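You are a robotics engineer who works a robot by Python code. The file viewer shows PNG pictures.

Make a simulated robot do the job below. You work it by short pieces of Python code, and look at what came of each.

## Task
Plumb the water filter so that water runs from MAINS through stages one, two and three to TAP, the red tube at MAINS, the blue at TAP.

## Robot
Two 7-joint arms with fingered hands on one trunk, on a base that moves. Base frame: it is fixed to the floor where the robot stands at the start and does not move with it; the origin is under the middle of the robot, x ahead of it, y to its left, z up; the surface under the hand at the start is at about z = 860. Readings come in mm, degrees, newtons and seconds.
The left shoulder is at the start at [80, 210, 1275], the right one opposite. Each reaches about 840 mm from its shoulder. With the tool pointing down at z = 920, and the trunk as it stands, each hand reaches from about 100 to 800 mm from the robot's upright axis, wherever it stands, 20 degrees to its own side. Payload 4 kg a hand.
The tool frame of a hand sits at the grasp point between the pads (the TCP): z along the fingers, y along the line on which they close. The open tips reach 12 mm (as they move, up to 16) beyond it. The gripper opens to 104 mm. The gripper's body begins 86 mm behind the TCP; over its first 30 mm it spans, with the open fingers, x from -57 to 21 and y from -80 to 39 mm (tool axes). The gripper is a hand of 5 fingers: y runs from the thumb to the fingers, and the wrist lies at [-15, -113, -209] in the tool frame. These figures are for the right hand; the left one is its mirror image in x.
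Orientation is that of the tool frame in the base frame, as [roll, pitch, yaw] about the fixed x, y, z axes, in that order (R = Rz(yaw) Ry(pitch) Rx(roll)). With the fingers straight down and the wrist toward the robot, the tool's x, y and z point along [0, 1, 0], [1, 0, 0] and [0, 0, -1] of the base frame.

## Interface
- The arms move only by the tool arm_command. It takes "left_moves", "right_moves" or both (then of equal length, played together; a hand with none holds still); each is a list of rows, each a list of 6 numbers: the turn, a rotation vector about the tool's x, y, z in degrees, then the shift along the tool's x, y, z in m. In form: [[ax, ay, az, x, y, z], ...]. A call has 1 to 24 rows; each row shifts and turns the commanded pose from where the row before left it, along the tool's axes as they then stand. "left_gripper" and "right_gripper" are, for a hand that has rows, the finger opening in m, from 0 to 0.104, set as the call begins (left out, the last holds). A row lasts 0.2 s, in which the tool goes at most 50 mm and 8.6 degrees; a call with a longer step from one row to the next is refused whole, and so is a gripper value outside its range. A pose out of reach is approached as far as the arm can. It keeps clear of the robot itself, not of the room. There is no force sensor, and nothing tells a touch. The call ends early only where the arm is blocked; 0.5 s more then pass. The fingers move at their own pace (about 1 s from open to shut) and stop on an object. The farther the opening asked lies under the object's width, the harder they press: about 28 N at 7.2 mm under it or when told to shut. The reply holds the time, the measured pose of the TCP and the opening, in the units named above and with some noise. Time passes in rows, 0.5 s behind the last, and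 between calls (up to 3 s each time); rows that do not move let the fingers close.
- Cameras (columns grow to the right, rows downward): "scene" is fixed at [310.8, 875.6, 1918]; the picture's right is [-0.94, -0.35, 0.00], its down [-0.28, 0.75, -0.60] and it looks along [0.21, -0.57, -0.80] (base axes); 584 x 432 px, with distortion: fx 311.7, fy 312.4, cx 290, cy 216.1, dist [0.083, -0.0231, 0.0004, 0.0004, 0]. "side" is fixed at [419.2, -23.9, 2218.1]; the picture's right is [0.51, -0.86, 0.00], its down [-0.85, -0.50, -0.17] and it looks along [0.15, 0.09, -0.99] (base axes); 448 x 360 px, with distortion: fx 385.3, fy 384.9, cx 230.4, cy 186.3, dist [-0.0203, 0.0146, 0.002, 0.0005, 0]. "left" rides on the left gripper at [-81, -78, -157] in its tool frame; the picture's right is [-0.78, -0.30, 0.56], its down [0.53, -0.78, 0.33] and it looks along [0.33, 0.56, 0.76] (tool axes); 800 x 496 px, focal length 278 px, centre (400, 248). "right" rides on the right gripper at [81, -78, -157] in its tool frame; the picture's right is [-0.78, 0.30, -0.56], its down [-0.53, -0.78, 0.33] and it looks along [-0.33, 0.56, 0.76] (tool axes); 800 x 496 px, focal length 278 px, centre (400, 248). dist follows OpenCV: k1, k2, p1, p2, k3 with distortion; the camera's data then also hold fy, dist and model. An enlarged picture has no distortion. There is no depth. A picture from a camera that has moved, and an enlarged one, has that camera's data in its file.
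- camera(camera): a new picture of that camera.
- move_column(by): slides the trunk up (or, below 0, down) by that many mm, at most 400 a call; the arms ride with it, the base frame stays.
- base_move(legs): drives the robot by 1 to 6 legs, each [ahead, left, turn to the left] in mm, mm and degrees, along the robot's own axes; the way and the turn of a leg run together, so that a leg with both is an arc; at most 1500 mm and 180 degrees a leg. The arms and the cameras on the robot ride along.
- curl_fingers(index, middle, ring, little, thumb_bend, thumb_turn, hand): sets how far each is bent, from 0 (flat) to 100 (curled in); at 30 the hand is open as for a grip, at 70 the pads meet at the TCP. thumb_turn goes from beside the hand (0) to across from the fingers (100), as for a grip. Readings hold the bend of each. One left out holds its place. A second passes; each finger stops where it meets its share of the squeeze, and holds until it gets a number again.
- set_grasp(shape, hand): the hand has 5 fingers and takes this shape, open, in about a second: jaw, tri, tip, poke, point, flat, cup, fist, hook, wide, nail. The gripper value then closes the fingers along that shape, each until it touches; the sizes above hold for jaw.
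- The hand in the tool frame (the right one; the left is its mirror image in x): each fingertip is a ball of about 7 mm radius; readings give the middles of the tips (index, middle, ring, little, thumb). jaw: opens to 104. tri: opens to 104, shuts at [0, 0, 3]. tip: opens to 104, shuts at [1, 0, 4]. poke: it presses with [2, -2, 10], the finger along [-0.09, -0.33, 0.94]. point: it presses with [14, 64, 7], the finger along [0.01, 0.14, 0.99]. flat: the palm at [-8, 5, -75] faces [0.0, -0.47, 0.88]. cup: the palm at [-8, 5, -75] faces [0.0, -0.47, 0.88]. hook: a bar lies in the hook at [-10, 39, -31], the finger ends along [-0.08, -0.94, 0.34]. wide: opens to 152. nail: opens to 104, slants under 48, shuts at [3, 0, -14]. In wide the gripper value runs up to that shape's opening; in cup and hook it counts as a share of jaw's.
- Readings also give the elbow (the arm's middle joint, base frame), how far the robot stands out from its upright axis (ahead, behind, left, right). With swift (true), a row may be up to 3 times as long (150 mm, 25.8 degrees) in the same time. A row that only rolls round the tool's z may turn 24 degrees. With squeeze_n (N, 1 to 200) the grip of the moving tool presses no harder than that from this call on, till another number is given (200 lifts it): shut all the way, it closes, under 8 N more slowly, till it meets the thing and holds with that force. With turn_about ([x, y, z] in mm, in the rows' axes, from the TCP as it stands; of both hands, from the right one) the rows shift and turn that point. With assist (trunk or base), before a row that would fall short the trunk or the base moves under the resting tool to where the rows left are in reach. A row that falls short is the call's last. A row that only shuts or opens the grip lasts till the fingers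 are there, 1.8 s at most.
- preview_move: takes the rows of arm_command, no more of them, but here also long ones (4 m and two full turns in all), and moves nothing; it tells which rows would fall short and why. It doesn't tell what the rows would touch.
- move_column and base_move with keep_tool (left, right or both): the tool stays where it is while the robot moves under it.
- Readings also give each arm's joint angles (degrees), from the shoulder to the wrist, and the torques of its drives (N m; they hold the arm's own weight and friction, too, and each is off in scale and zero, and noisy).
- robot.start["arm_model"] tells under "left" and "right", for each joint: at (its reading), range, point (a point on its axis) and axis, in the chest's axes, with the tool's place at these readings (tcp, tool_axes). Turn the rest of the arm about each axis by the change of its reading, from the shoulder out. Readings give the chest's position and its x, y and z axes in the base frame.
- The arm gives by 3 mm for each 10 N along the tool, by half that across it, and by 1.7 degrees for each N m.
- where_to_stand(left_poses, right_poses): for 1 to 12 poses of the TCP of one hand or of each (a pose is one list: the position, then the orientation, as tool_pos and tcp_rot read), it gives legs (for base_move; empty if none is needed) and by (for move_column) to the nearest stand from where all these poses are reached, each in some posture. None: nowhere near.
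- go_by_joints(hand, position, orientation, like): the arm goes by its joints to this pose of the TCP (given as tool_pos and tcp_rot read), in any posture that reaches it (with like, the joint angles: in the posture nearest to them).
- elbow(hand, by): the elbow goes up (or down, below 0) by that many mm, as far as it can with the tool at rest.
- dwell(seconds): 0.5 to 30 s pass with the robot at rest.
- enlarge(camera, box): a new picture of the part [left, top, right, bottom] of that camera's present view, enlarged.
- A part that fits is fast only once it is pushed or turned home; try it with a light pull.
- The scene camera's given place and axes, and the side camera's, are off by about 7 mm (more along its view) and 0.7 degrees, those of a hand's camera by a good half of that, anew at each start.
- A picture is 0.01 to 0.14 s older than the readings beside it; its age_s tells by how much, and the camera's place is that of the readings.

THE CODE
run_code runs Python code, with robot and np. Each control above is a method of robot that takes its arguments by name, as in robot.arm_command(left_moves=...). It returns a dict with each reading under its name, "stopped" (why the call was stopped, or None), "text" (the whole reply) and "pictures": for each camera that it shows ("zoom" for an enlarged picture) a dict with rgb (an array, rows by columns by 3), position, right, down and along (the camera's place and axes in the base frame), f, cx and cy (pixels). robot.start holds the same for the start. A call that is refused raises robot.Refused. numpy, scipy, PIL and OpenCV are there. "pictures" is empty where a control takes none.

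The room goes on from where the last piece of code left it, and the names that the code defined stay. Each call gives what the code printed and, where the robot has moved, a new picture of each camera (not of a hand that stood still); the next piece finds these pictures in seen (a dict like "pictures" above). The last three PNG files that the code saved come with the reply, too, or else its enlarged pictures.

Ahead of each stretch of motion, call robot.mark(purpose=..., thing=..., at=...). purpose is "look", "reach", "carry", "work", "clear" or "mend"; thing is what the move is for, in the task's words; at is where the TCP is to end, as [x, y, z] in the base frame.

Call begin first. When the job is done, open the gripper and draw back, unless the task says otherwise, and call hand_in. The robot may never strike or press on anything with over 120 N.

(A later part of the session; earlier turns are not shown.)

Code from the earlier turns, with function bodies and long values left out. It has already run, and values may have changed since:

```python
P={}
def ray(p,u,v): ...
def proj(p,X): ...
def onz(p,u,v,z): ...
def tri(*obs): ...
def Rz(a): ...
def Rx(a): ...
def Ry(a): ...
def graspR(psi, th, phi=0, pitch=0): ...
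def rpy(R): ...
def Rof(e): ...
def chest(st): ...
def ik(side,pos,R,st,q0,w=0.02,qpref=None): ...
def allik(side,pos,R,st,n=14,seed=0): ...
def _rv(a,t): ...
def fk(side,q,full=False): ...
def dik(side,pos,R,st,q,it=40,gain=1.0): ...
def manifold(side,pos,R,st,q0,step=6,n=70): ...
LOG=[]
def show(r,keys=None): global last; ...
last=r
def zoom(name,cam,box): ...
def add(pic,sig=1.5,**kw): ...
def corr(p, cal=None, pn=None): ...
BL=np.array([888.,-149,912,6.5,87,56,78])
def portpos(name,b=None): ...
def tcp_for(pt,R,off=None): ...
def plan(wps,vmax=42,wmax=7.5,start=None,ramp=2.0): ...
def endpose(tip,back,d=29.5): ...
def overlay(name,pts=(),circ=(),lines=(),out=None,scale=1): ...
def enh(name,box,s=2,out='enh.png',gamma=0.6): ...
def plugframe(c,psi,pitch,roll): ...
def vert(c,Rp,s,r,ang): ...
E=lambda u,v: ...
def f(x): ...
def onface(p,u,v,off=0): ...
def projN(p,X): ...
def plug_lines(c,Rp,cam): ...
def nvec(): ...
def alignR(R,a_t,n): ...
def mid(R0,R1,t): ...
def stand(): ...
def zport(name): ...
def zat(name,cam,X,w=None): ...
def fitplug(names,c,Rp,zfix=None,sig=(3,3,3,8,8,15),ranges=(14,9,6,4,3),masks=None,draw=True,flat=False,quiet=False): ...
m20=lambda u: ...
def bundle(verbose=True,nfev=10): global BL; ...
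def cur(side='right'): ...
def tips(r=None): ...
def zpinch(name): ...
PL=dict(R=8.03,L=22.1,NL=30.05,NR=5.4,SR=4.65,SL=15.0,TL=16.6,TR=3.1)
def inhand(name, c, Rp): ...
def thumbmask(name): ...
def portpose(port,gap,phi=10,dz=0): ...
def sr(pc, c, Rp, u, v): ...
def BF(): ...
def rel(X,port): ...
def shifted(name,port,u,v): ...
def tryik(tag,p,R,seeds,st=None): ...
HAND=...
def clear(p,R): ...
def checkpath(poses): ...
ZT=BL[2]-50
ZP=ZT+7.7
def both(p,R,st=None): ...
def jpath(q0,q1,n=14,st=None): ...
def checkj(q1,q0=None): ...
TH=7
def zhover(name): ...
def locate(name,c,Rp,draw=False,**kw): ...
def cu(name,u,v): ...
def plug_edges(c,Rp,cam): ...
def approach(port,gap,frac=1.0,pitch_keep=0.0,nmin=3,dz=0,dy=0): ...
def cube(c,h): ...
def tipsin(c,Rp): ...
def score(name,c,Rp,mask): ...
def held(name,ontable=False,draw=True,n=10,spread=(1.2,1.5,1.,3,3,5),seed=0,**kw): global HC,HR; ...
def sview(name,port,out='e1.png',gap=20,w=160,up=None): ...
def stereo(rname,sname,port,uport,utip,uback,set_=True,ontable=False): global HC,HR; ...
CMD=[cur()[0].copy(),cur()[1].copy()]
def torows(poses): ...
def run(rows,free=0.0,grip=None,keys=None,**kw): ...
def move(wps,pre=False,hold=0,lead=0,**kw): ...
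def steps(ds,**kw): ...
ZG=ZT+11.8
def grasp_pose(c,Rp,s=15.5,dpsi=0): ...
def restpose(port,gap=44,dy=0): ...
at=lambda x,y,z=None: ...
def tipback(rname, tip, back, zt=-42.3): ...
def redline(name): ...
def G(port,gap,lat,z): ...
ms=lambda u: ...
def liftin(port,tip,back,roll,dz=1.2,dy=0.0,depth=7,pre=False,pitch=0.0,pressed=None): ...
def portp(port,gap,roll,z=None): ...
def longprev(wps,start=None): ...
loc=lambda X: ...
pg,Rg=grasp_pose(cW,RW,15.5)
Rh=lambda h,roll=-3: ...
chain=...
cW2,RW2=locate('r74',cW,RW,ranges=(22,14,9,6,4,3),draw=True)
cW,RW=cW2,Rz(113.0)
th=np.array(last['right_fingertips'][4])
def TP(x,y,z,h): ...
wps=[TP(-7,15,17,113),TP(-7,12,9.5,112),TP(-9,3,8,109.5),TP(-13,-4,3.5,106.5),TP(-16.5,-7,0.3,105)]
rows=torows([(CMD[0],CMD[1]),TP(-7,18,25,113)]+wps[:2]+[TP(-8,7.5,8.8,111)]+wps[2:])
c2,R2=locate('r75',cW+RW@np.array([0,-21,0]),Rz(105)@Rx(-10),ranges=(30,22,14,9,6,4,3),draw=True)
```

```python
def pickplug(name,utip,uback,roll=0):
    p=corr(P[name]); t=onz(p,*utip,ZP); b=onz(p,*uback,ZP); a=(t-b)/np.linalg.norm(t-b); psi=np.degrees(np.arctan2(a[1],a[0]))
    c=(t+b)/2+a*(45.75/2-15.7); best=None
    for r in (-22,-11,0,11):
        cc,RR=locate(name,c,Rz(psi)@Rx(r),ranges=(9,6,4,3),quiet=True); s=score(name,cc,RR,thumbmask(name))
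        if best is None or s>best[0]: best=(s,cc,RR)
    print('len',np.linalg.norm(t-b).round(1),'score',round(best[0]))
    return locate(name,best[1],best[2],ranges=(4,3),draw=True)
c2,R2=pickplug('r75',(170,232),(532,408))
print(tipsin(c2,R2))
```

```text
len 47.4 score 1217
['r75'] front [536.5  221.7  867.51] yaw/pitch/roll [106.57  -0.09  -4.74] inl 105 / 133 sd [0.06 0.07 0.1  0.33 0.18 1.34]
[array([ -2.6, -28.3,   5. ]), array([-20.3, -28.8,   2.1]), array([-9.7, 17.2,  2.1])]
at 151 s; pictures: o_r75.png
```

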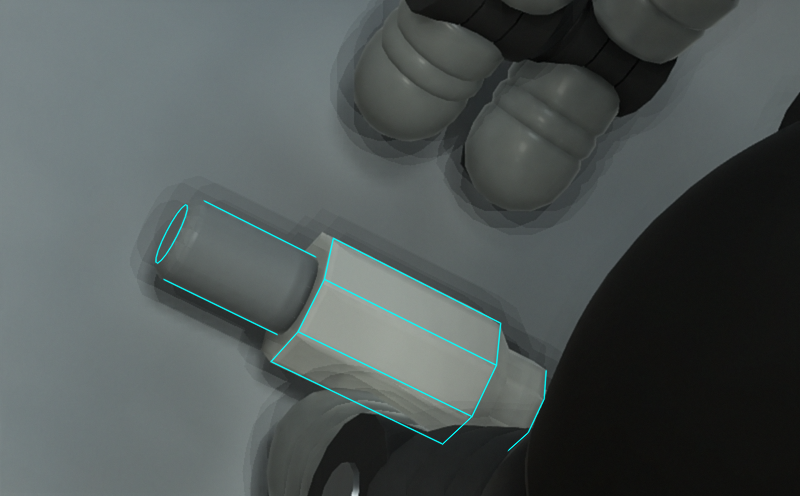

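```python
d=R2@np.array([-5.6,0.8,0]); d[2]=0
move([(CMD[0]+d,Rz(1.3)@CMD[1])],ramp=0)
print(tipsin(c2,R2))
steps([(0,0,0)]*5,grip=0,squeeze_n=10)
zpinch('r76')
p,R=cur(); HC=np.array([15.8,-4.2,6.5]); HR=R.T@Rz(107)@Rx(-4)
c,Rp=held('r76',ontable=True,n=14,spread=(.8,1,.5,2,2,10))
zat('s17','side',np.array([690,20,ZP]),w=150)
```

```text
t 152.0
stopped None
right_tool_pos [546.9, 208.0, 873.0]
right_opening 30.7
right_fingertips [[8.8, 22.3, 3.5], [-9.1, 23.1, 4.2], [-25.1, -7.1, -54.5], [-36.6, -7.3, -61.9], [0.9, -22.8, 3.0]]
right_joint angles [-61.5, -4.9, 23.8, 109.3, 153.4, 75.3, -123.8]
right_joint torques [0.31, 1.86, 0.87, 3.77, -0.52, -0.36, 0.05]
rows 1 meas-cmd (block axes) [1.6 1.9 1.4] [ 0.34 -0.12  0.01]
[array([ -7. , -28.5,   4.4]), array([-24.7, -29.4,   1.5]), array([-14.7,  16.5,   1.4])]
t 154.1
stopped None
right_tool_pos [547.5, 207.4, 872.8]
right_opening 12.0
right_fingertips [[9.4, 12.7, 4.2], [-8.7, 11.9, 3.5], [-24.6, -6.7, -63.0], [-36.3, -6.7, -67.7], [0.1, -12.9, 2.8]]
right_joint angles [-61.6, -5.1, 23.7, 109.3, 153.3, 75.2, -123.7]
right_joint torques [0.2, 2.62, 0.67, 4.24, -0.28, -0.41, 0.05]
rows 5 meas-cmd (block axes) [2.1 1.3 1.2] [ 0.16 -0.25  0.2 ]
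['r76'] front [538.39 222.64 871.25] yaw/pitch/roll [107.54   0.01 -19.27] inl 59 / 152 sd [0.17 0.13 0.75 0.41 0.26 1.4 ]
score 652 in hand [16.91 -4.49  3.42] [ 0.99 -0.02  0.12] tip [32.49 -4.78  5.35] fingers [array([ -7.7, -17.1,  -0.7]), array([-25.7, -16.1,  -2.3]), array([-16.6,   8.6,  -1.9])]
at 154 s; pictures: scene, right, side, r76.png, o_r76.png, s17.png
```

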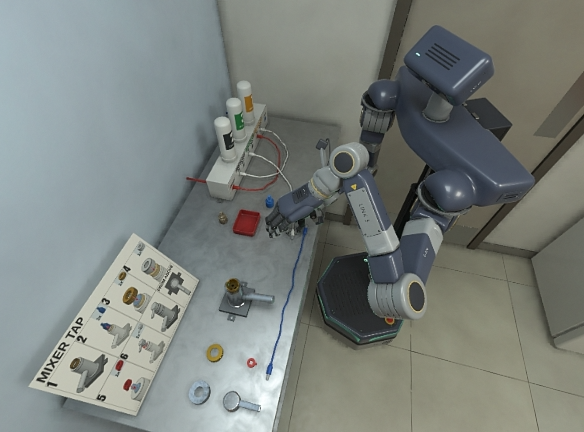

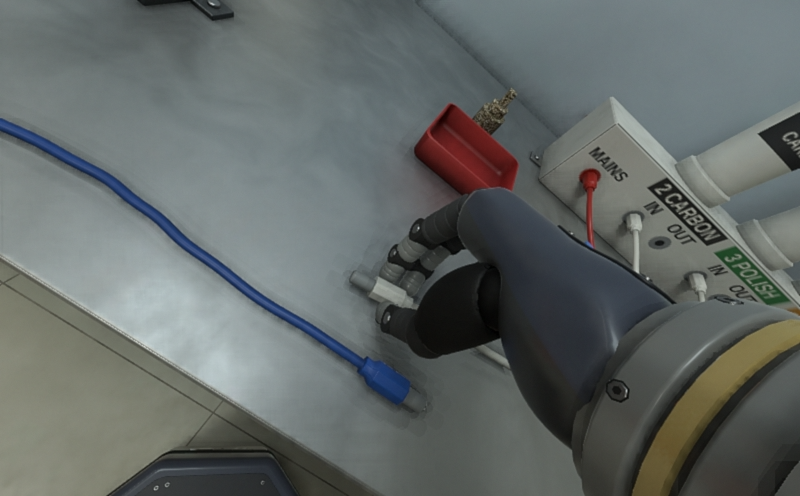

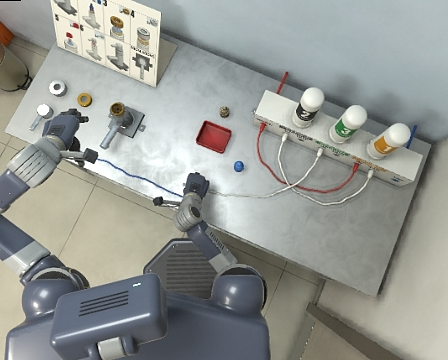

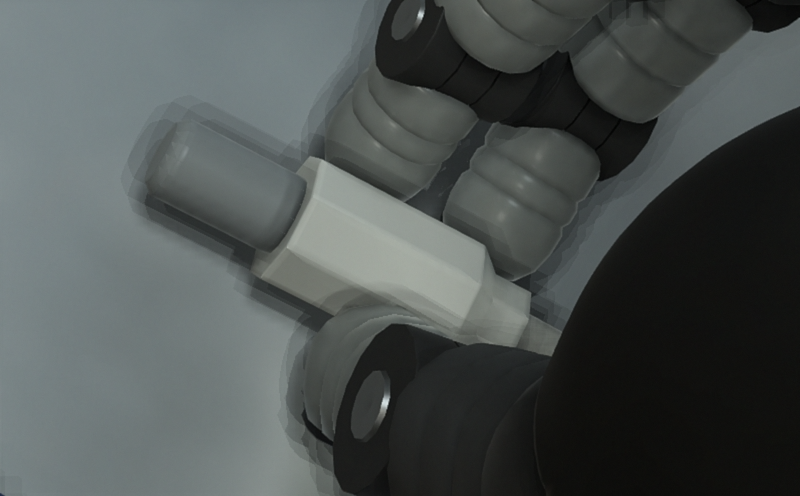

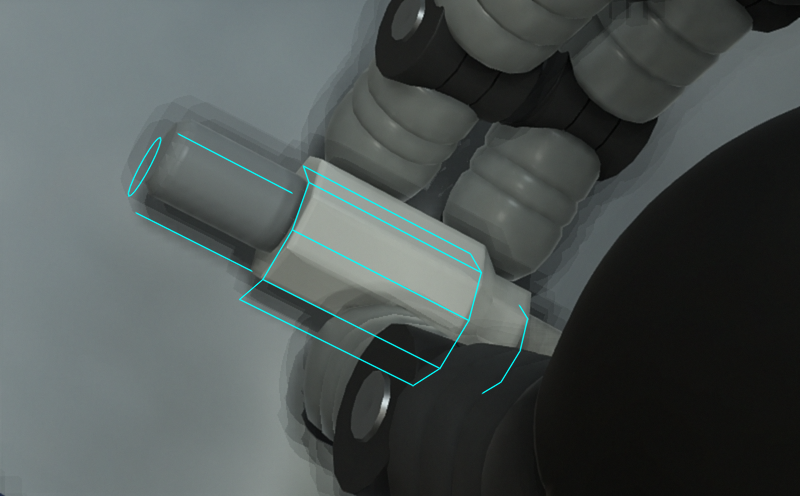

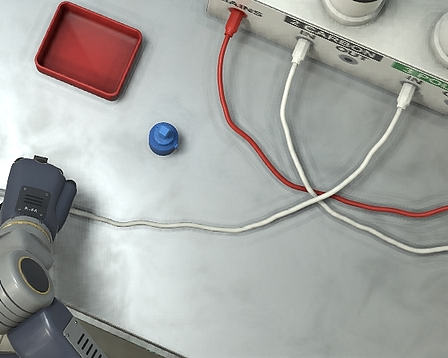

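```python
c,Rp=pickplug('r76',(160,150),(519,322))
p,R=cur(); HC,HR=R.T@(c-p),R.T@Rp; print(HC)
c,Rp=held('r76',ontable=True,n=6,spread=(.3,.3,.3,1,1,5))
ps=corr(P['s17'])
print('white2',[(onz(ps,u,v,ZT+z)[:2].round(0),rel(onz(ps,u,v,ZT+z),'2OUT')[:2].round(0)) for u,v,z in[(80,214,4),(120,224,4),(180,225,4),(240,230,4),(280,213,8),(320,197,16),(360,166,25),(390,128,40)]])
print('white1',[rel(onz(ps,u,v,ZT+z),'2OUT')[:2].round(0) for u,v,z in[(285,100,35),(289,150,20),(305,187,12),(340,215,6),(400,245,4)]])
print('red',[rel(onz(ps,u,v,ZT+z),'2OUT')[:2].round(0) for u,v,z in[(232,125,20),(260,155,10),(290,185,5),(350,203,4),(420,214,4)]])
print('cart',onz(ps,164,142,ZT+10))
```

```text
len 47.4 score 1146
['r76'] front [543.17 222.37 867.48] yaw/pitch/roll [107.42  -0.02  -4.43] inl 100 / 133 sd [0.06 0.07 0.1  0.33 0.19 1.12]
[14.81 -0.21  7.2 ]
['r76'] front [543.15 222.38 867.51] yaw/pitch/roll [107.38  -0.02  -4.24] inl 101 / 133 sd [0.15 0.24 0.51 0.33 0.19 1.14]
score 1146 in hand [14.82 -0.22  7.18] [ 0.99 -0.02  0.12] tip [30.4  -0.47  9.11] fingers [array([ -5.9, -12.7,   3. ]), array([-24. , -11.7,   1.4]), array([-15. ,  13. ,   1.8])]
white2 [(array([567., 138.]), array([-292.,  219.])), (array([582.,  91.]), array([-284.,  170.])), (array([617.,  28.]), array([-256.,  104.])), (array([649., -37.]), array([-232.,   36.])), (array([690., -68.]), array([-195.,    0.])), (array([730., -99.]), array([-159.,  -35.])), (array([ 785., -121.]), array([-107.,  -64.])), (array([ 839., -128.]), array([-54., -78.]))]
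white1 [array([-72.,  49.]), array([-122.,   21.]), array([-154.,  -15.]), array([-167.,  -66.]), array([-171., -146.])]
red [array([-122.,   95.]), array([-140.,   50.]), array([-158.,    2.]), array([-148.,  -72.]), array([-127., -154.])]
cart [693.9   95.76 869.78]
at 154 s; pictures: o_r76.png
```

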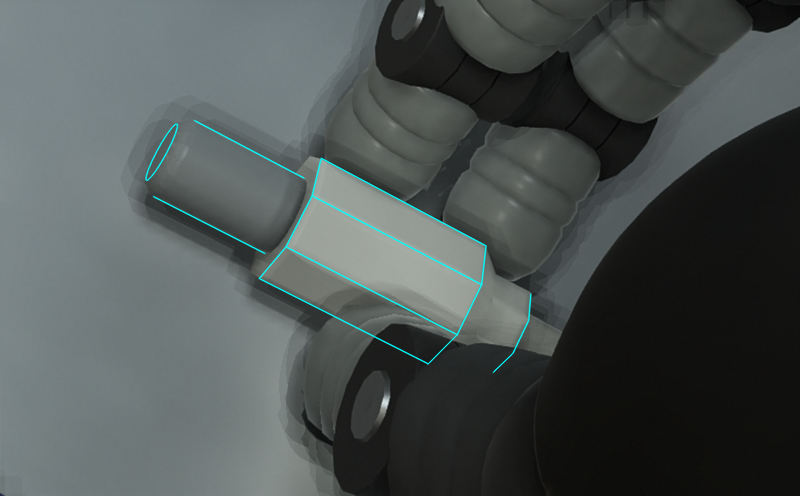

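```python
print(HAND)
p1,R1=restpose('2OUT',gap=27,dy=-3); R0=CMD[1].copy(); p0=CMD[0].copy(); print(p1)
def Rt(h): return Rz(h-106.3)@R0
wps=[(at(572,192,ZT+20),Rt(88)),(at(597,140,ZT+22),Rt(64)),(at(612,80,ZT+23),Rt(44)),(at(650,18,ZT+28),Rt(27)),(G('2OUT',205,30,ZT+42),Rt(16)),(G('2OUT',165,12,ZT+50),Rt(10)),(G('2OUT',115,0,ZT+44),R1),(G('2OUT',78,-3,ZT+22),R1),(p1,R1)]
poses=move(wps,pre=True,vmax=38,wmax=8.2,ramp=1.5); checkpath(poses)
def cartclear(p,R):
    out=1e9
    for c,r in list(HAND)+[(HC+PL['TL']*HR[:,0],5)]:
        X=p+R@np.array(c,float); out=min(out,np.hypot(max(0,np.linalg.norm(X[:2]-[694,96])-17.5),max(0,X[2]-ZT-51))-r)
    return round(out)
q=last['right_joint angles']
for p,R in poses:
    q,err,el,mg=dik('right',p,R,stand(),q,it=6,gain=.1); print(p.round(0),rel(p,'2OUT').round(0),cartclear(p,R),q.round(0),el.round(0))
```

```text
[((86, -86, -168), 18), ((55, -86, -165), 12), ((-15, -113, -209), 56), ((-15, -80, -165), 44), ((-15, -50, -125), 40), ((-15, 0, -90), 36), ((5, -40, -75), 19), ((8, 30, -80), 14), ((9, 30, -40), 11), ((-43, 30, -80), 14), ((-40, 25, -45), 12), ((-25, 30, -40), 12)]
[826.22 -54.48 872.38]
17 rows; every row is in reach
clearance [np.float64(263.9), np.float64(261.4), np.float64(255.2), np.float64(251.5), np.float64(242.8), np.float64(233.1), np.float64(226.5), np.float64(225.2), np.float64(224.6), np.float64(217.7), np.float64(204.0), np.float64(188.4), np.float64(172.7), np.float64(140.7), np.float64(96.9), np.float64(60.2), np.float64(35.8), np.float64(29.4)] (np.float64(29.4), ('can', 0))
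[546. 206. 872.] [-306.  289.  -38.] 102 [ -61.   -5.   24.  109.  154.   75. -124.] [ 341. -136.  977.]
[550. 205. 873.] [-302.  288.  -37.] 99 [ -61.   -4.   23.  108.  152.   77. -122.] [ 341. -130.  976.]
[562. 200. 878.] [-290.  281.  -32.] 92 [ -60.   -1.   24.  107.  148.   81. -117.] [ 340. -115.  975.]
[573. 191. 880.] [-281.  271.  -30.] 83 [ -59.    2.   24.  105.  144.   86. -112.] [ 339. -103.  974.]
[582. 177. 881.] [-273.  256.  -29.] 72 [ -59.    3.   24.  104.  142.   90. -106.] [339. -96. 974.]
[591. 157. 881.] [-267.  236.  -29.] 61 [ -58.    4.   25.  104.  140.   94. -102.] [338. -93. 974.]
[598. 136. 882.] [-262.  214.  -28.] 49 [-57.   4.  26. 104. 138.  97. -97.] [338. -90. 974.]
[604. 113. 882.] [-259.  190.  -28.] 39 [-56.   4.  28. 104. 137. 101. -93.] [338. -90. 974.]
[610.  87. 883.] [-256.  164.  -27.] 40 [-54.   4.  29. 104. 136. 104. -89.] [337. -90. 974.]
[623.  59. 884.] [-247.  134.  -26.] 27 [-52.   5.  32. 104. 135. 106. -88.] [337. -84. 974.]
[644.  29. 887.] [-230.  102.  -23.] 34 [-47.   7.  36. 102. 133. 106. -88.] [339. -70. 975.]
[659.  -5. 892.] [-218.   66.  -18.] 66 [-43.   9.  40. 102. 132. 106. -90.] [342. -60. 976.]
[675. -38. 901.] [-207.   32.   -9.] 85 [-38.  12.  43. 102. 129. 105. -93.] [350. -42. 978.]
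[709. -51. 909.] [-174.   15.   -1.] 94 [-32.  21.  46.  95. 123. 101. -96.] [377.  -0. 990.]
[747. -57. 908.] [-138.    4.   -2.] 103 [-25.  29.  46.  86. 118.  97. -96.] [ 408.   28. 1006.]
[783. -58. 898.] [-102.   -1.  -12.] 104 [-19.  36.  46.  76. 115.  92. -93.] [ 439.   43. 1023.]
[815. -56. 878.] [-70.  -3. -32.] 102 [-13.  40.  46.  65. 113.  87. -89.] [ 464.   47. 1036.]
[826. -54. 872.] [-58.  -3. -38.] 105 [-12.  42.  45.  61. 112.  86. -88.] [ 475.   48. 1042.]
at 154 s; pictures: scene, side
```

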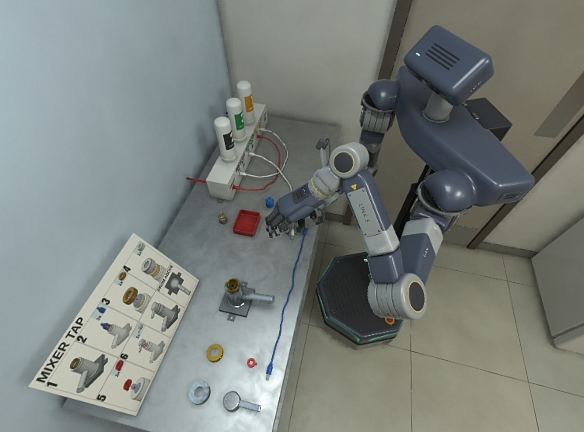

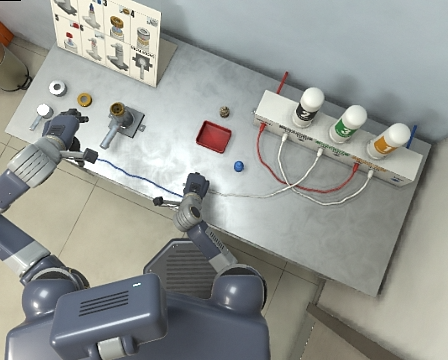

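```python
robot.mark(purpose='carry',thing='second white tube, free plug to stage 2 OUT',at=[float(x) for x in p1])
move(wps,vmax=38,wmax=8.2,ramp=1.5)
zpinch('r77')
c,Rp=held('r77',ontable=True,n=14,spread=(.8,1,.5,2,2,10))
print(sview('c53','2OUT',gap=40,up=30))
```

```text
t 158.0
stopped None
right_tool_pos [829.1, -53.9, 872.3]
right_opening 11.4
right_fingertips [[9.4, 12.7, 4.2], [-8.7, 11.9, 3.5], [-24.8, -3.9, -66.1], [-37.2, -6.7, -70.4], [0.1, -12.9, 2.8]]
right_joint angles [-11.2, 41.5, 44.6, 61.2, 112.4, 86.1, -88.2]
right_joint torques [0.24, 9.7, -1.46, 3.55, -0.36, -0.33, 0.12]
rows 17 meas-cmd (block axes) [ 2.9  0.2 -0.1] [ 0.02 -0.11  0.1 ]
['r77'] front [846.49 -50.77 869.06] yaw/pitch/roll [ 9.13  0.01 -2.91] inl 100 / 133 sd [0.17 0.25 0.51 0.33 0.19 1.12]
score 1117 in hand [17.1  -1.46  5.33] [ 0.99 -0.05  0.12] tip [32.66 -2.31  7.22] fingers [array([ -8.5, -13.7,   0.9]), array([-26.5, -12. ,  -0.7]), array([-16.5,  12.4,  -0.2])]
(217, 179, 5)
at 158 s; pictures: scene, right, side, o_r77.png, c53.png, e1.png
```

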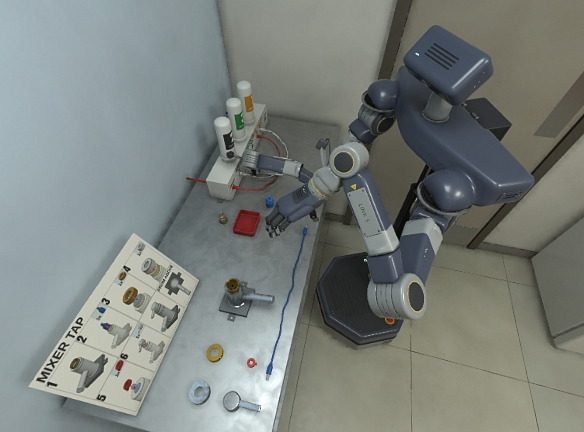

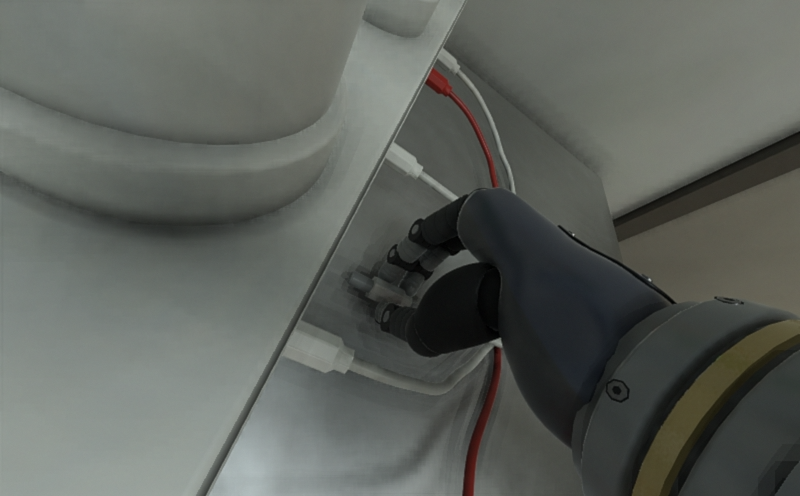

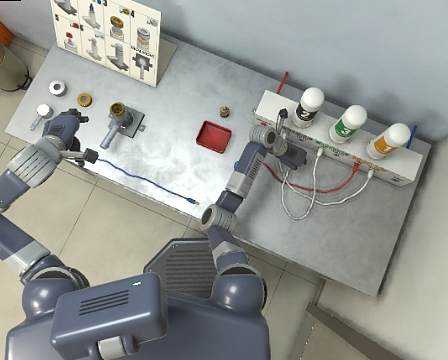

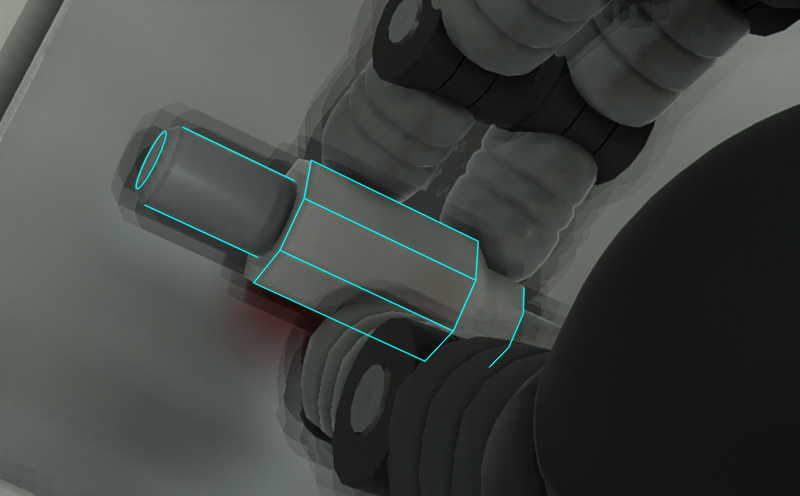

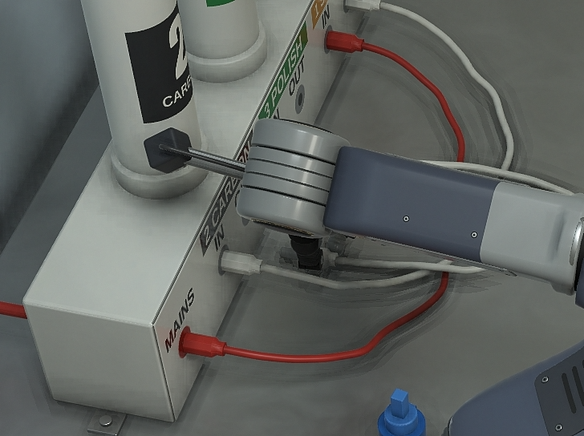

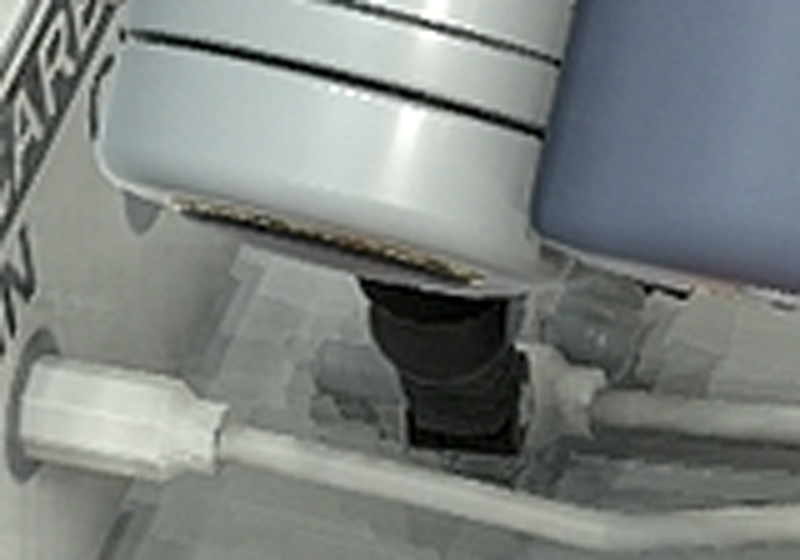

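```python
def crop_of(name,X):
    x,y,s=P[name]['crop']; u,v=proj(corr(P[name]),X); return ((u-x+.5)*s-.5,(v-y+.5)*s-.5)
up_=np.array(crop_of('c53',portpos('2OUT')))+[-2,1]; print(up_,crop_of('c53',portpos('2IN')))
tm,bm,ts,bs=stereo('r77','c53','2OUT',tuple(up_),(316,366),(599,404),ontable=True)
tp,bk=tipback('r77',tm,bm,zt=-41.7); print(rel(tp,'2OUT'),rel(bk,'2OUT'))
poses=liftin('2OUT',tp,bk,0,pre=True)
```

```text
[151.87 156.94] (np.float64(36.40973796075781), np.float64(404.22076400381894))
['r77'] front [846.5  -50.75 869.08] yaw/pitch/roll [ 9.15  0.01 -2.84] inl 100 / 133 sd [0.17 0.25 0.52 0.33 0.19 1.12]
score 1126 in hand [17.11 -1.47  5.3 ] [ 0.99 -0.05  0.12] tip [32.67 -2.33  7.2 ] fingers [array([ -8.5, -13.7,   0.9]), array([-26.5, -12. ,  -0.7]), array([-16.5,  12.4,  -0.2])]
c53 port residual [-0.4  0.2]
mono [-22.02  -0.77 -40.87] [-67.73  -2.63 -40.87]
stereo [-22.04  -0.86 -41.12] [0.0, 0.0] [-68.14  -3.19 -41.47] [0.2, 0.2] len 46.2
[-22.15  -1.2  -41.7 ] [-68.1   -3.07 -41.7 ]
yaw 2.3 tip [-22.15  -1.2  -41.7 ] press -0.1 act-cmd [ 2.9  0.2 -0.1] min clear (np.float64(12.8), ('block', 8)) (np.float64(3.8), ('block', 8))
every row is in reach
at 158 s; pictures: scene, side
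```

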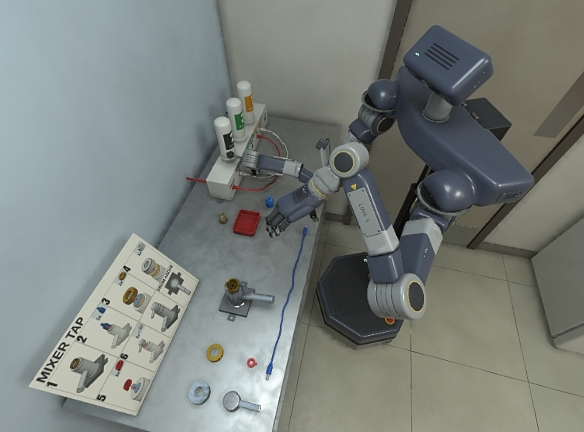

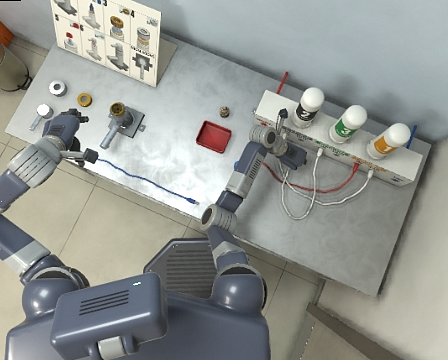

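```python
tp,bk=tipback('r77',tm,bm,zt=-41.4)
robot.mark(purpose='work',thing='second white tube plug into stage 2 OUT',at=[float(x) for x in poses[-1][0]])
poses=liftin('2OUT',tp,bk,-1,pressed=0.3)
print(sview('c54','2OUT'))
zpinch('r78')
```

```text
yaw 2.3 tip [-22.1   -1.04 -41.4 ] press 0.3 act-cmd [ 2.9  0.2 -0.1] min clear (np.float64(12.8), ('block', 8)) (np.float64(3.8), ('block', 8))
t 160.2
stopped None
right_tool_pos [856.0, -47.2, 914.7]
right_opening 9.6
right_fingertips [[9.4, 12.7, 4.2], [-9.0, 12.0, 3.6], [-24.8, -3.9, -66.1], [-37.2, -6.7, -70.4], [0.1, -12.9, 2.8]]
right_joint angles [-7.5, 49.7, 42.7, 55.2, 107.6, 89.4, -87.7]
right_joint torques [0.11, 12.45, -2.11, 4.24, -0.64, -0.8, 0.16]
rows 9 meas-cmd (block axes) [ 1.3  1.3 -0.5] [ 0.03 -0.16  0.1 ]
meas - plan [-1.6  1.  -0.2]
(240, 161, 5)
at 160 s; pictures: scene, right, side, c54.png, e1.png, r78.png
```

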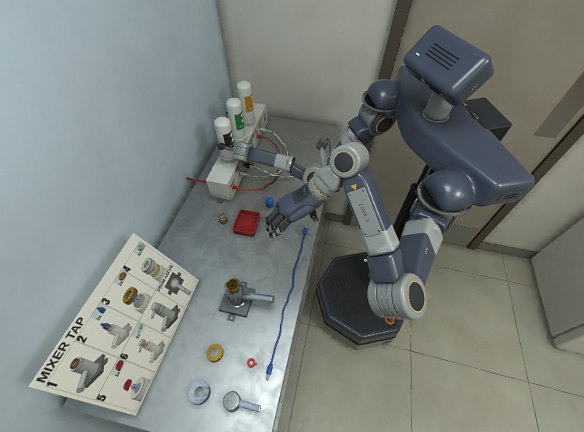

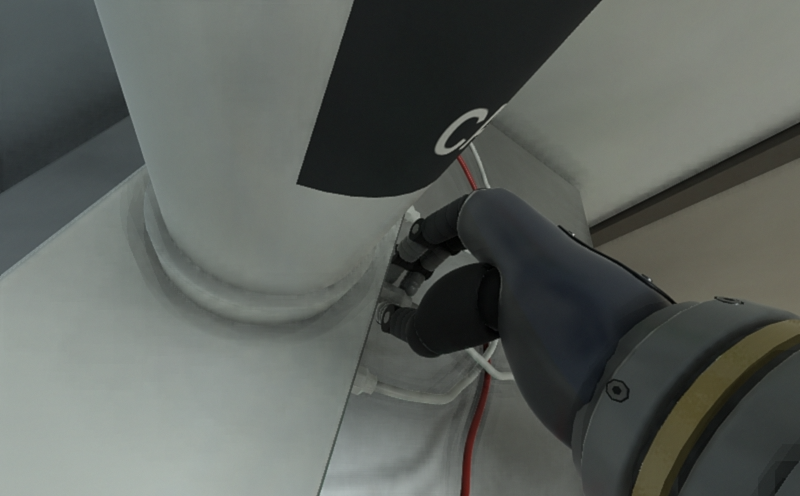

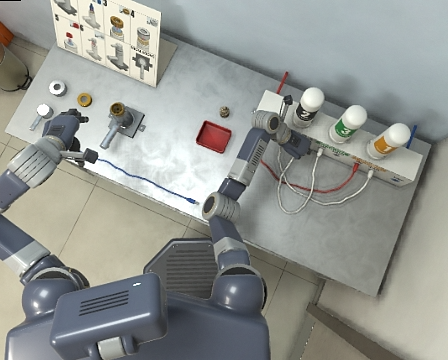

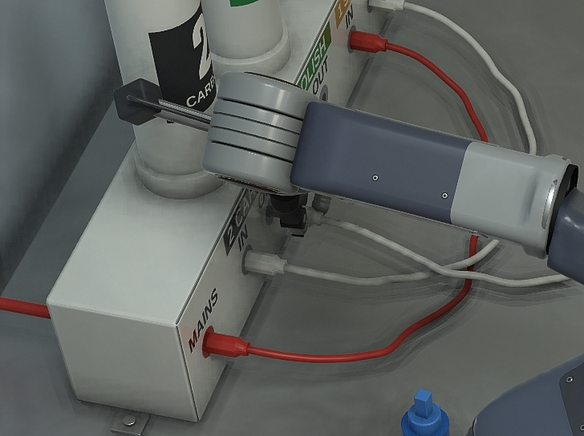

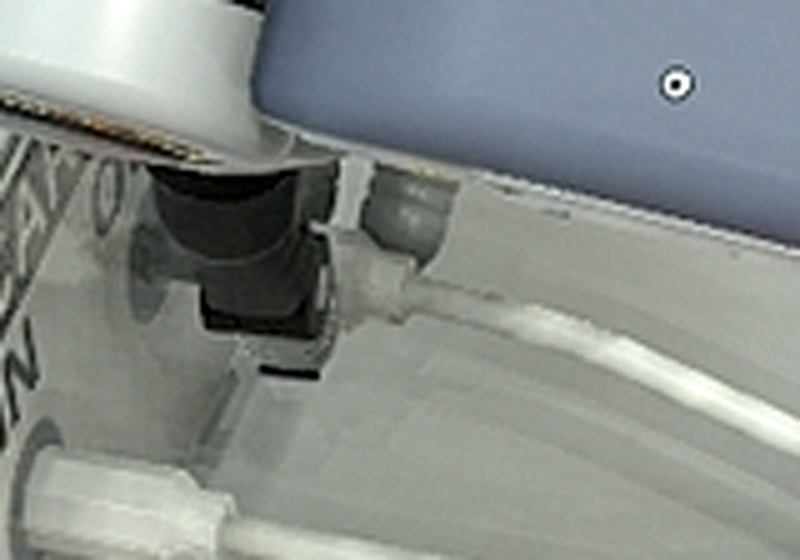

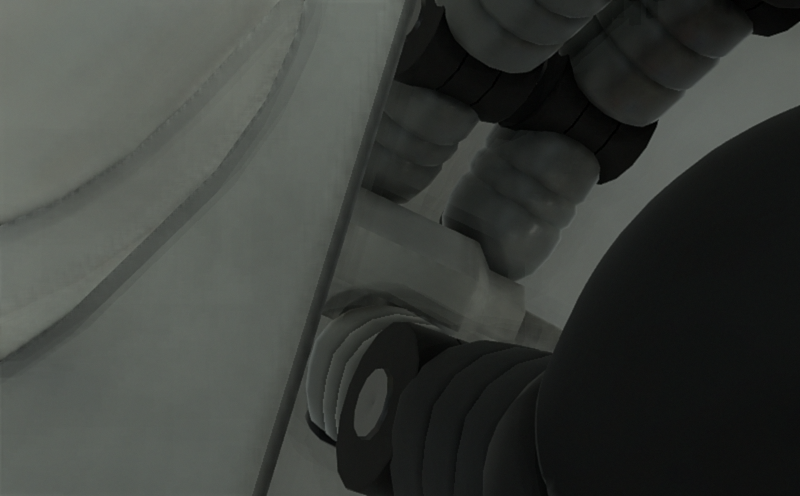

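```python
print(rel(onz(corr(P['c54']),*cu('c54',410,291),BL[2]),'2OUT'))
def Jac(q):
    c,C=stand(); a,b,pts,axs=fk('right',np.array(q,float),True)
    J=np.vstack([np.cross(axs,a-pts).T/1000,axs.T]); T=BF().T@C
    return np.vstack([T@J[:3],T@J[3:]])
L={l['t']:l for l in LOG if 'right_joint torques' in l}
pairs=[(124.5,125.4,np.array([-13.3,-2.1,0])),(141.2,142.3,np.array([-12.5,-4.4,-.1]))]
A=[];b=[]
for t1,t2,dx in pairs:
    J=Jac(L[t1]['right_joint angles']); dt=np.array(L[t1]['right_joint torques'])-L[t2]['right_joint torques']
    W=np.linalg.lstsq(J.T,dt,rcond=None)[0]; print('wrench',W.round(2))
    dt=J.T@W
    A.append(np.c_[-J[:3,:4]@dt[:4],-J[:3,4:]@dt[4:]]*1000); b.append(dx)
k=np.linalg.lstsq(np.vstack(A),np.concatenate(b),rcond=None)[0]; print(1/k,np.vstack(A)@k)
def give(q,F=(18,0,0)):
    J=Jac(q); K=np.r_[[k[0]]*4,[k[1]]*3]; return (-J@(K*(J.T@np.r_[F,0,0,0]))*[1000,1000,1000,57.3,57.3,57.3]).round(1)
for t in (104.7,124.5,141.2,last['t']): print(t,give(L[t]['right_joint angles']))
```

```text
[-41.45   0.43   0.  ]
wrench [23.69  1.33 -4.79 -0.42  1.66 -0.8 ]
wrench [20.34  1.05 -2.81 -0.01  1.16 -0.61]
[5308.45   69.96] [-13.09  -2.4   -0.93 -12.74  -1.84  -1.75]
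104.7 [-15.7  -1.   -1.8   0.1   3.3  -1.7]
124.5 [-15.1  -1.9  -1.5  -0.3   3.3  -1.3]
141.2 [-15.6  -0.9  -2.7  -0.    3.6  -0.8]
160.2 [-14.8  -1.4  -2.3  -0.    3.   -1.9]
at 160 s; pictures: none, as the robot has not moved
```

```python
steps([(1.5,0,-.4),(1.5,0,-.4),(1,0,0),(.5,0,0),(.5,0,0),(6,.4,-.2),(7,.5,-.2),(4.5,.3,0)],grip=0,squeeze_n=28)
print(sview('c55','2OUT'))
```

```text
t 162.2
stopped None
right_tool_pos [870.1, -45.3, 915.9]
right_opening 9.2
right_fingertips [[3.2, 12.3, 3.3], [-10.9, 12.1, 3.0], [-24.5, -5.7, -65.2], [-36.9, -5.3, -71.1], [-2.9, -11.4, 2.3]]
right_joint angles [-4.2, 53.6, 42.0, 47.2, 106.0, 88.7, -84.9]
right_joint torques [0.15, 16.01, -3.4, 3.82, -0.15, -3.64, 0.61]
rows 8 meas-cmd (block axes) [-7.   0.3  1.9] [-0.13  0.65 -0.32]
(240, 161, 5)
at 162 s; pictures: scene, right, side, c55.png, e1.png
```

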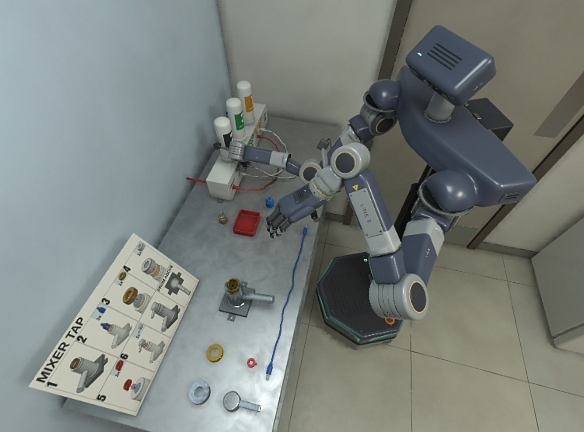

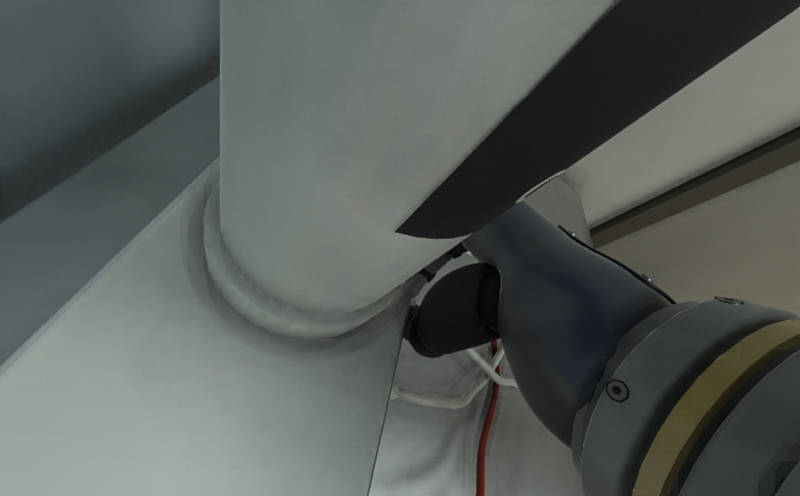

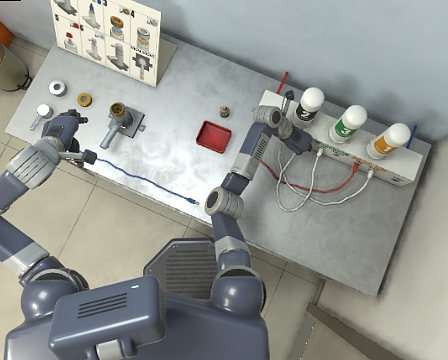

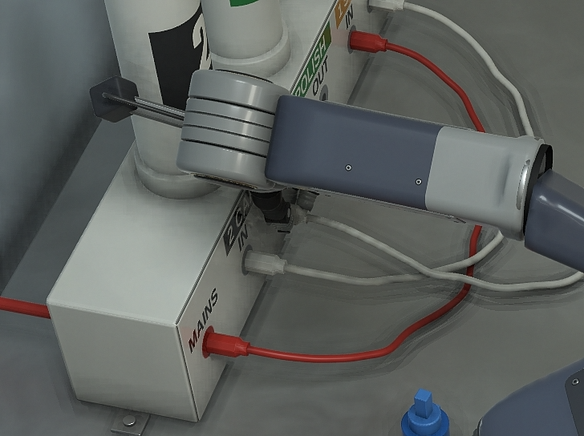

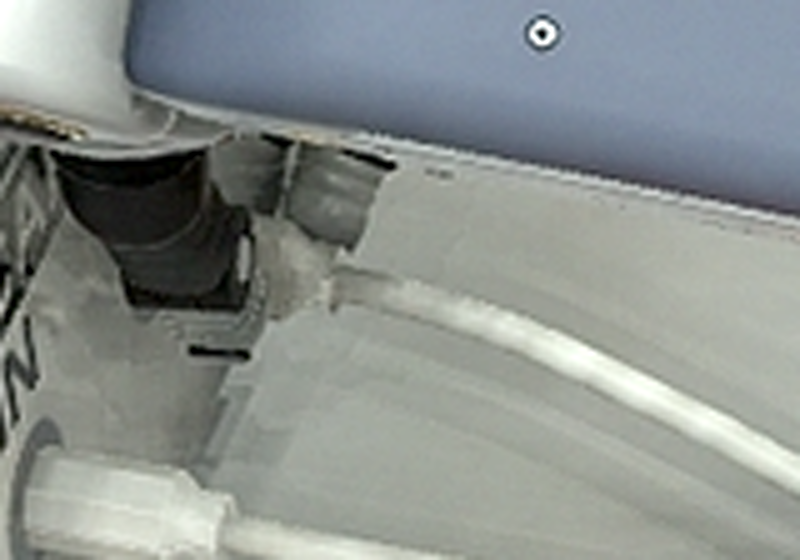

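```python
print(rel(onz(corr(P['c55']),*cu('c55',338,279),BL[2]),'2OUT'))
steps([(-6,-.3,.2),(-5,-.3,0),(-4,0,0)])
print(sview('c56','2OUT'))
zoom('s18','side',[150,165,225,225])
zat('s19','side',np.array([720,-200,ZP]),w=170)
```

```text
[-29.75   0.48   0.  ]
t 163.0
stopped None
right_tool_pos [867.7, -44.4, 915.6]
right_opening 9.3
right_fingertips [[3.2, 12.3, 3.3], [-11.2, 11.3, 2.5], [-24.5, -5.7, -65.2], [-36.9, -5.3, -71.1], [-1.4, -10.6, 2.0]]
right_joint angles [-6.3, 51.4, 42.5, 52.2, 106.9, 88.4, -86.7]
right_joint torques [-0.04, 9.37, -0.5, 3.41, -0.4, 0.43, -0.06]
rows 3 meas-cmd (block axes) [5.7 2.1 1.4] [ 0.02 -0.26  0.3 ]
(240, 161, 5)
at 163 s; pictures: scene, left, side, e1.png, s18.png, s19.png
```

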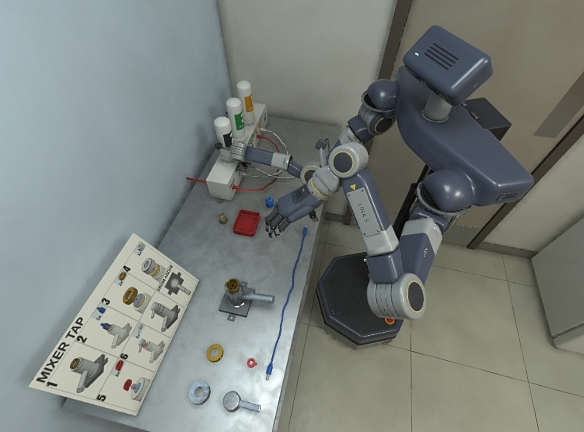

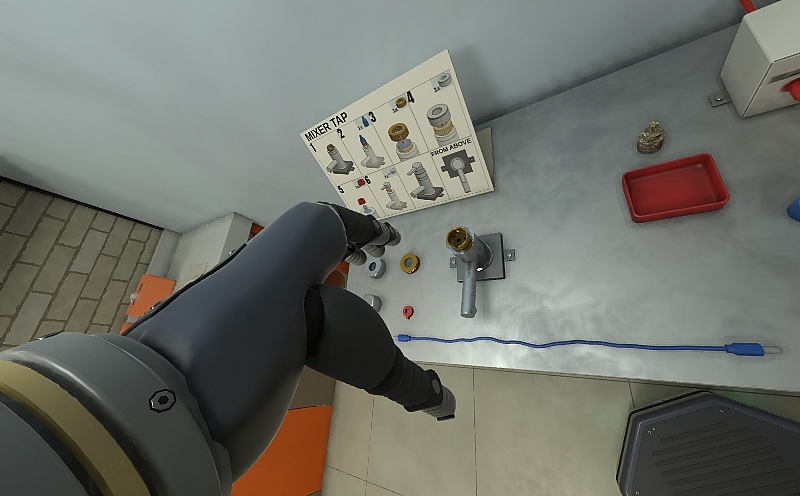

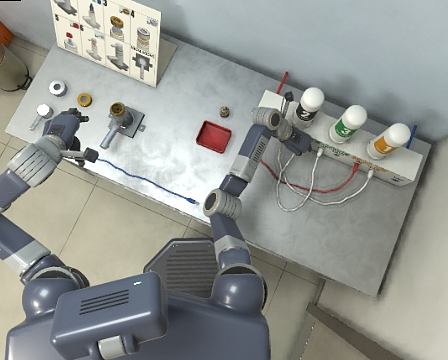

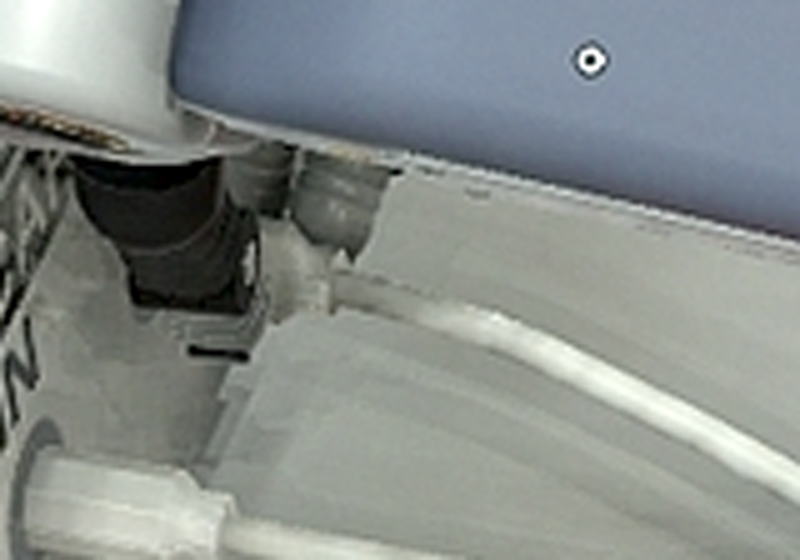

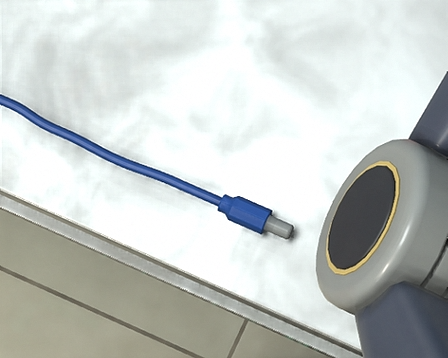

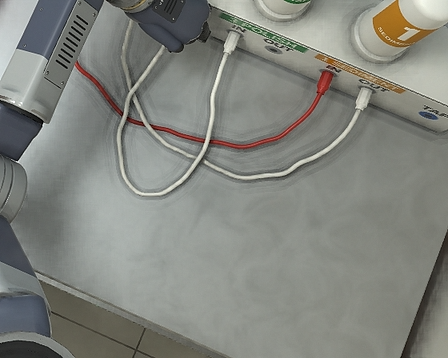

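```python
ps=corr(P['s18']); bt_=onz(ps,293,233,ZP); bb_=onz(ps,221,203,ZP)
a=bt_-bb_; psi=np.degrees(np.arctan2(a[1],a[0])); a/=np.linalg.norm(a); print(psi)
cB,RB=plugframe((bt_+bb_)/2+a*(45.75/2-15.7),psi,0,0)
pg,Rg=grasp_pose(cB,RB,16); print(pg)
ps=corr(P['s19'])
print('white2 loop',[onz(ps,u,v,ZT+4)[:2].round(0) for u,v in[(120,140),(122,170),(140,193),(165,192),(195,165)]])
print('white1 loop',[onz(ps,u,v,ZT+4)[:2].round(0) for u,v in[(215,168),(245,178),(285,172),(325,150),(350,128)]])
n=nvec(); p0,R0=cur(); ph=pg+[0,0,35]
wps=[(p0-n*8+[0,0,18],R0),(p0-n*65+[0,0,60],R0),(np.array([640,10,985.]),mid(R0,Rg,.5)),(np.array([540,135,950.]),mid(R0,Rg,.87)),(ph,Rg)]
poses=move(wps,pre=True,lead=2,wmax=8.2,vmax=46)
q=last['right_joint angles']
for p,R in poses:
    q,err,el,mg=dik('right',p,R,stand(),q,it=10,gain=.3); print(p.round(0),q.round(0),round(err,1),el.round(0),round(mg))
carry=[(pg,Rg),(at(520,0),Rh(-80)),(at(580,-200),Rh(-62)),(at(700,-360),Rh(-30)),portp('TAP',44,-3,ZG),portp('TAP',0,12),portp('TAP',-16,12),portp('TAP',-28,12)]
for p,R in carry:
    q,err,el,mg=dik('right',p,R,stand(),q,it=20,gain=.3); print(p.round(0),q.round(0),round(err,1),el.round(0),round(mg),clear(p,R))
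longprev(wps+carry)
```

```text
-81.89935053333453
[503.23 182.37 871.58]
white2 loop [array([696., -63.]), array([662., -86.]), array([ 647., -122.]), array([ 665., -151.]), array([ 719., -168.])]
white1 loop [array([ 729., -194.]), array([ 738., -235.]), array([ 773., -279.]), array([ 828., -312.]), array([ 873., -327.])]
17 rows; every row is in reach
[862. -47. 914.] [ -7.  52.  45.  53. 105.  88. -87.] 0.0 [ 516.   62. 1076.] 27
[861. -46. 925.] [ -9.  53.  47.  54. 104.  88. -89.] 0.0 [ 515.   68. 1080.] 27
[845. -47. 954.] [-13.  53.  49.  63. 102.  91. -94.] 0.0 [ 503.   80. 1081.] 24
[806. -52. 975.] [ -20.   50.   53.   76.  100.   93. -101.] 0.0 [ 473.   93. 1072.] 22
[772. -49. 979.] [-26.  51.  59.  79.  95.  97. -96.] 0.0 [ 456.  109. 1078.] 18
[740. -41. 982.] [-31.  54.  65.  81.  89. 100. -90.] 0.0 [ 440.  129. 1091.] 15
[709. -29. 983.] [-37.  59.  72.  83.  82. 102. -82.] 0.0 [ 424.  150. 1113.] 13
[680. -14. 984.] [-41.  65.  80.  84.  75. 102. -74.] 0.0 [ 409.  171. 1142.] 13
[651.   3. 985.] [-45.  71.  88.  85.  70. 103. -64.] 0.0 [ 396.  188. 1175.] 12
[624.  23. 984.] [-47.  77.  95.  85.  66. 103. -53.] 0.0 [ 386.  199. 1210.] 12
[597.  53. 978.] [-48.  83. 102.  83.  64. 103. -40.] 0.0 [ 380.  205. 1241.] 12
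[572.  89. 968.] [-49.  87. 109.  81.  65. 103. -26.] 0.0 [ 376.  207. 1265.] 12
[548. 124. 955.] [-50.  90. 115.  78.  68. 103. -13.] 0.0 [ 375.  207. 1280.] 12
[524. 155. 936.] [-50.  90. 120.  76.  73. 101.  -2.] 0.0 [ 373.  207. 1282.] 14
[508. 176. 914.] [-51.  88. 123.  73.  77.  99.   5.] 0.0 [ 371.  208. 1274.] 16
[503. 182. 907.] [-51.  87. 123.  73.  79.  98.   7.] 0.0 [ 370.  208. 1270.] 17
[503. 182. 872.] [-50.  82. 123.  68.  83.  96.   7.] 0.0 [ 375.  206. 1241.] 19 (np.float64(226.5), ('block', 2))
[520.   0. 877.] [-43.  78. 122.  94.  79.  91. -27.] 0.0 [ 409.  198. 1221.] 24 (np.float64(202.7), ('block', 2))
[ 580. -200.  877.] [-19.  66. 111.  95.  76.  78. -67.] 0.0 [ 508.  134. 1156.] 36 (np.float64(188.8), ('block', 2))
[ 700. -360.  877.] [   9.   61.   96.   76.   79.   58. -101.] 0.0 [ 584.   27. 1129.] 51 (np.float64(114.3), ('can', 0))
[ 851. -413.  872.] [  30.   64.   88.   49.   85.   40. -129.] 0.0 [ 618.  -62. 1143.] 43 (np.float64(19.5), ('can', 0))
[ 894. -409.  913.] [  45.   75.   87.   27.   85.   56. -129.] 0.0 [ 637. -138. 1196.] 25 (np.float64(17.8), ('block', 8))
[ 910. -407.  913.] [  49.   76.   84.   18.   83.   58. -122.] 0.0 [ 633. -158. 1197.] 16 (np.float64(2.1), ('block', 8))
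[ 922. -405.  913.] [  54.   76.   81.    7.   81.   59. -116.] 0.0 [ 627. -182. 1200.] 5 (np.float64(-7.5), ('block', 8))
every row is in reach
at 163 s; pictures: scene, side
```

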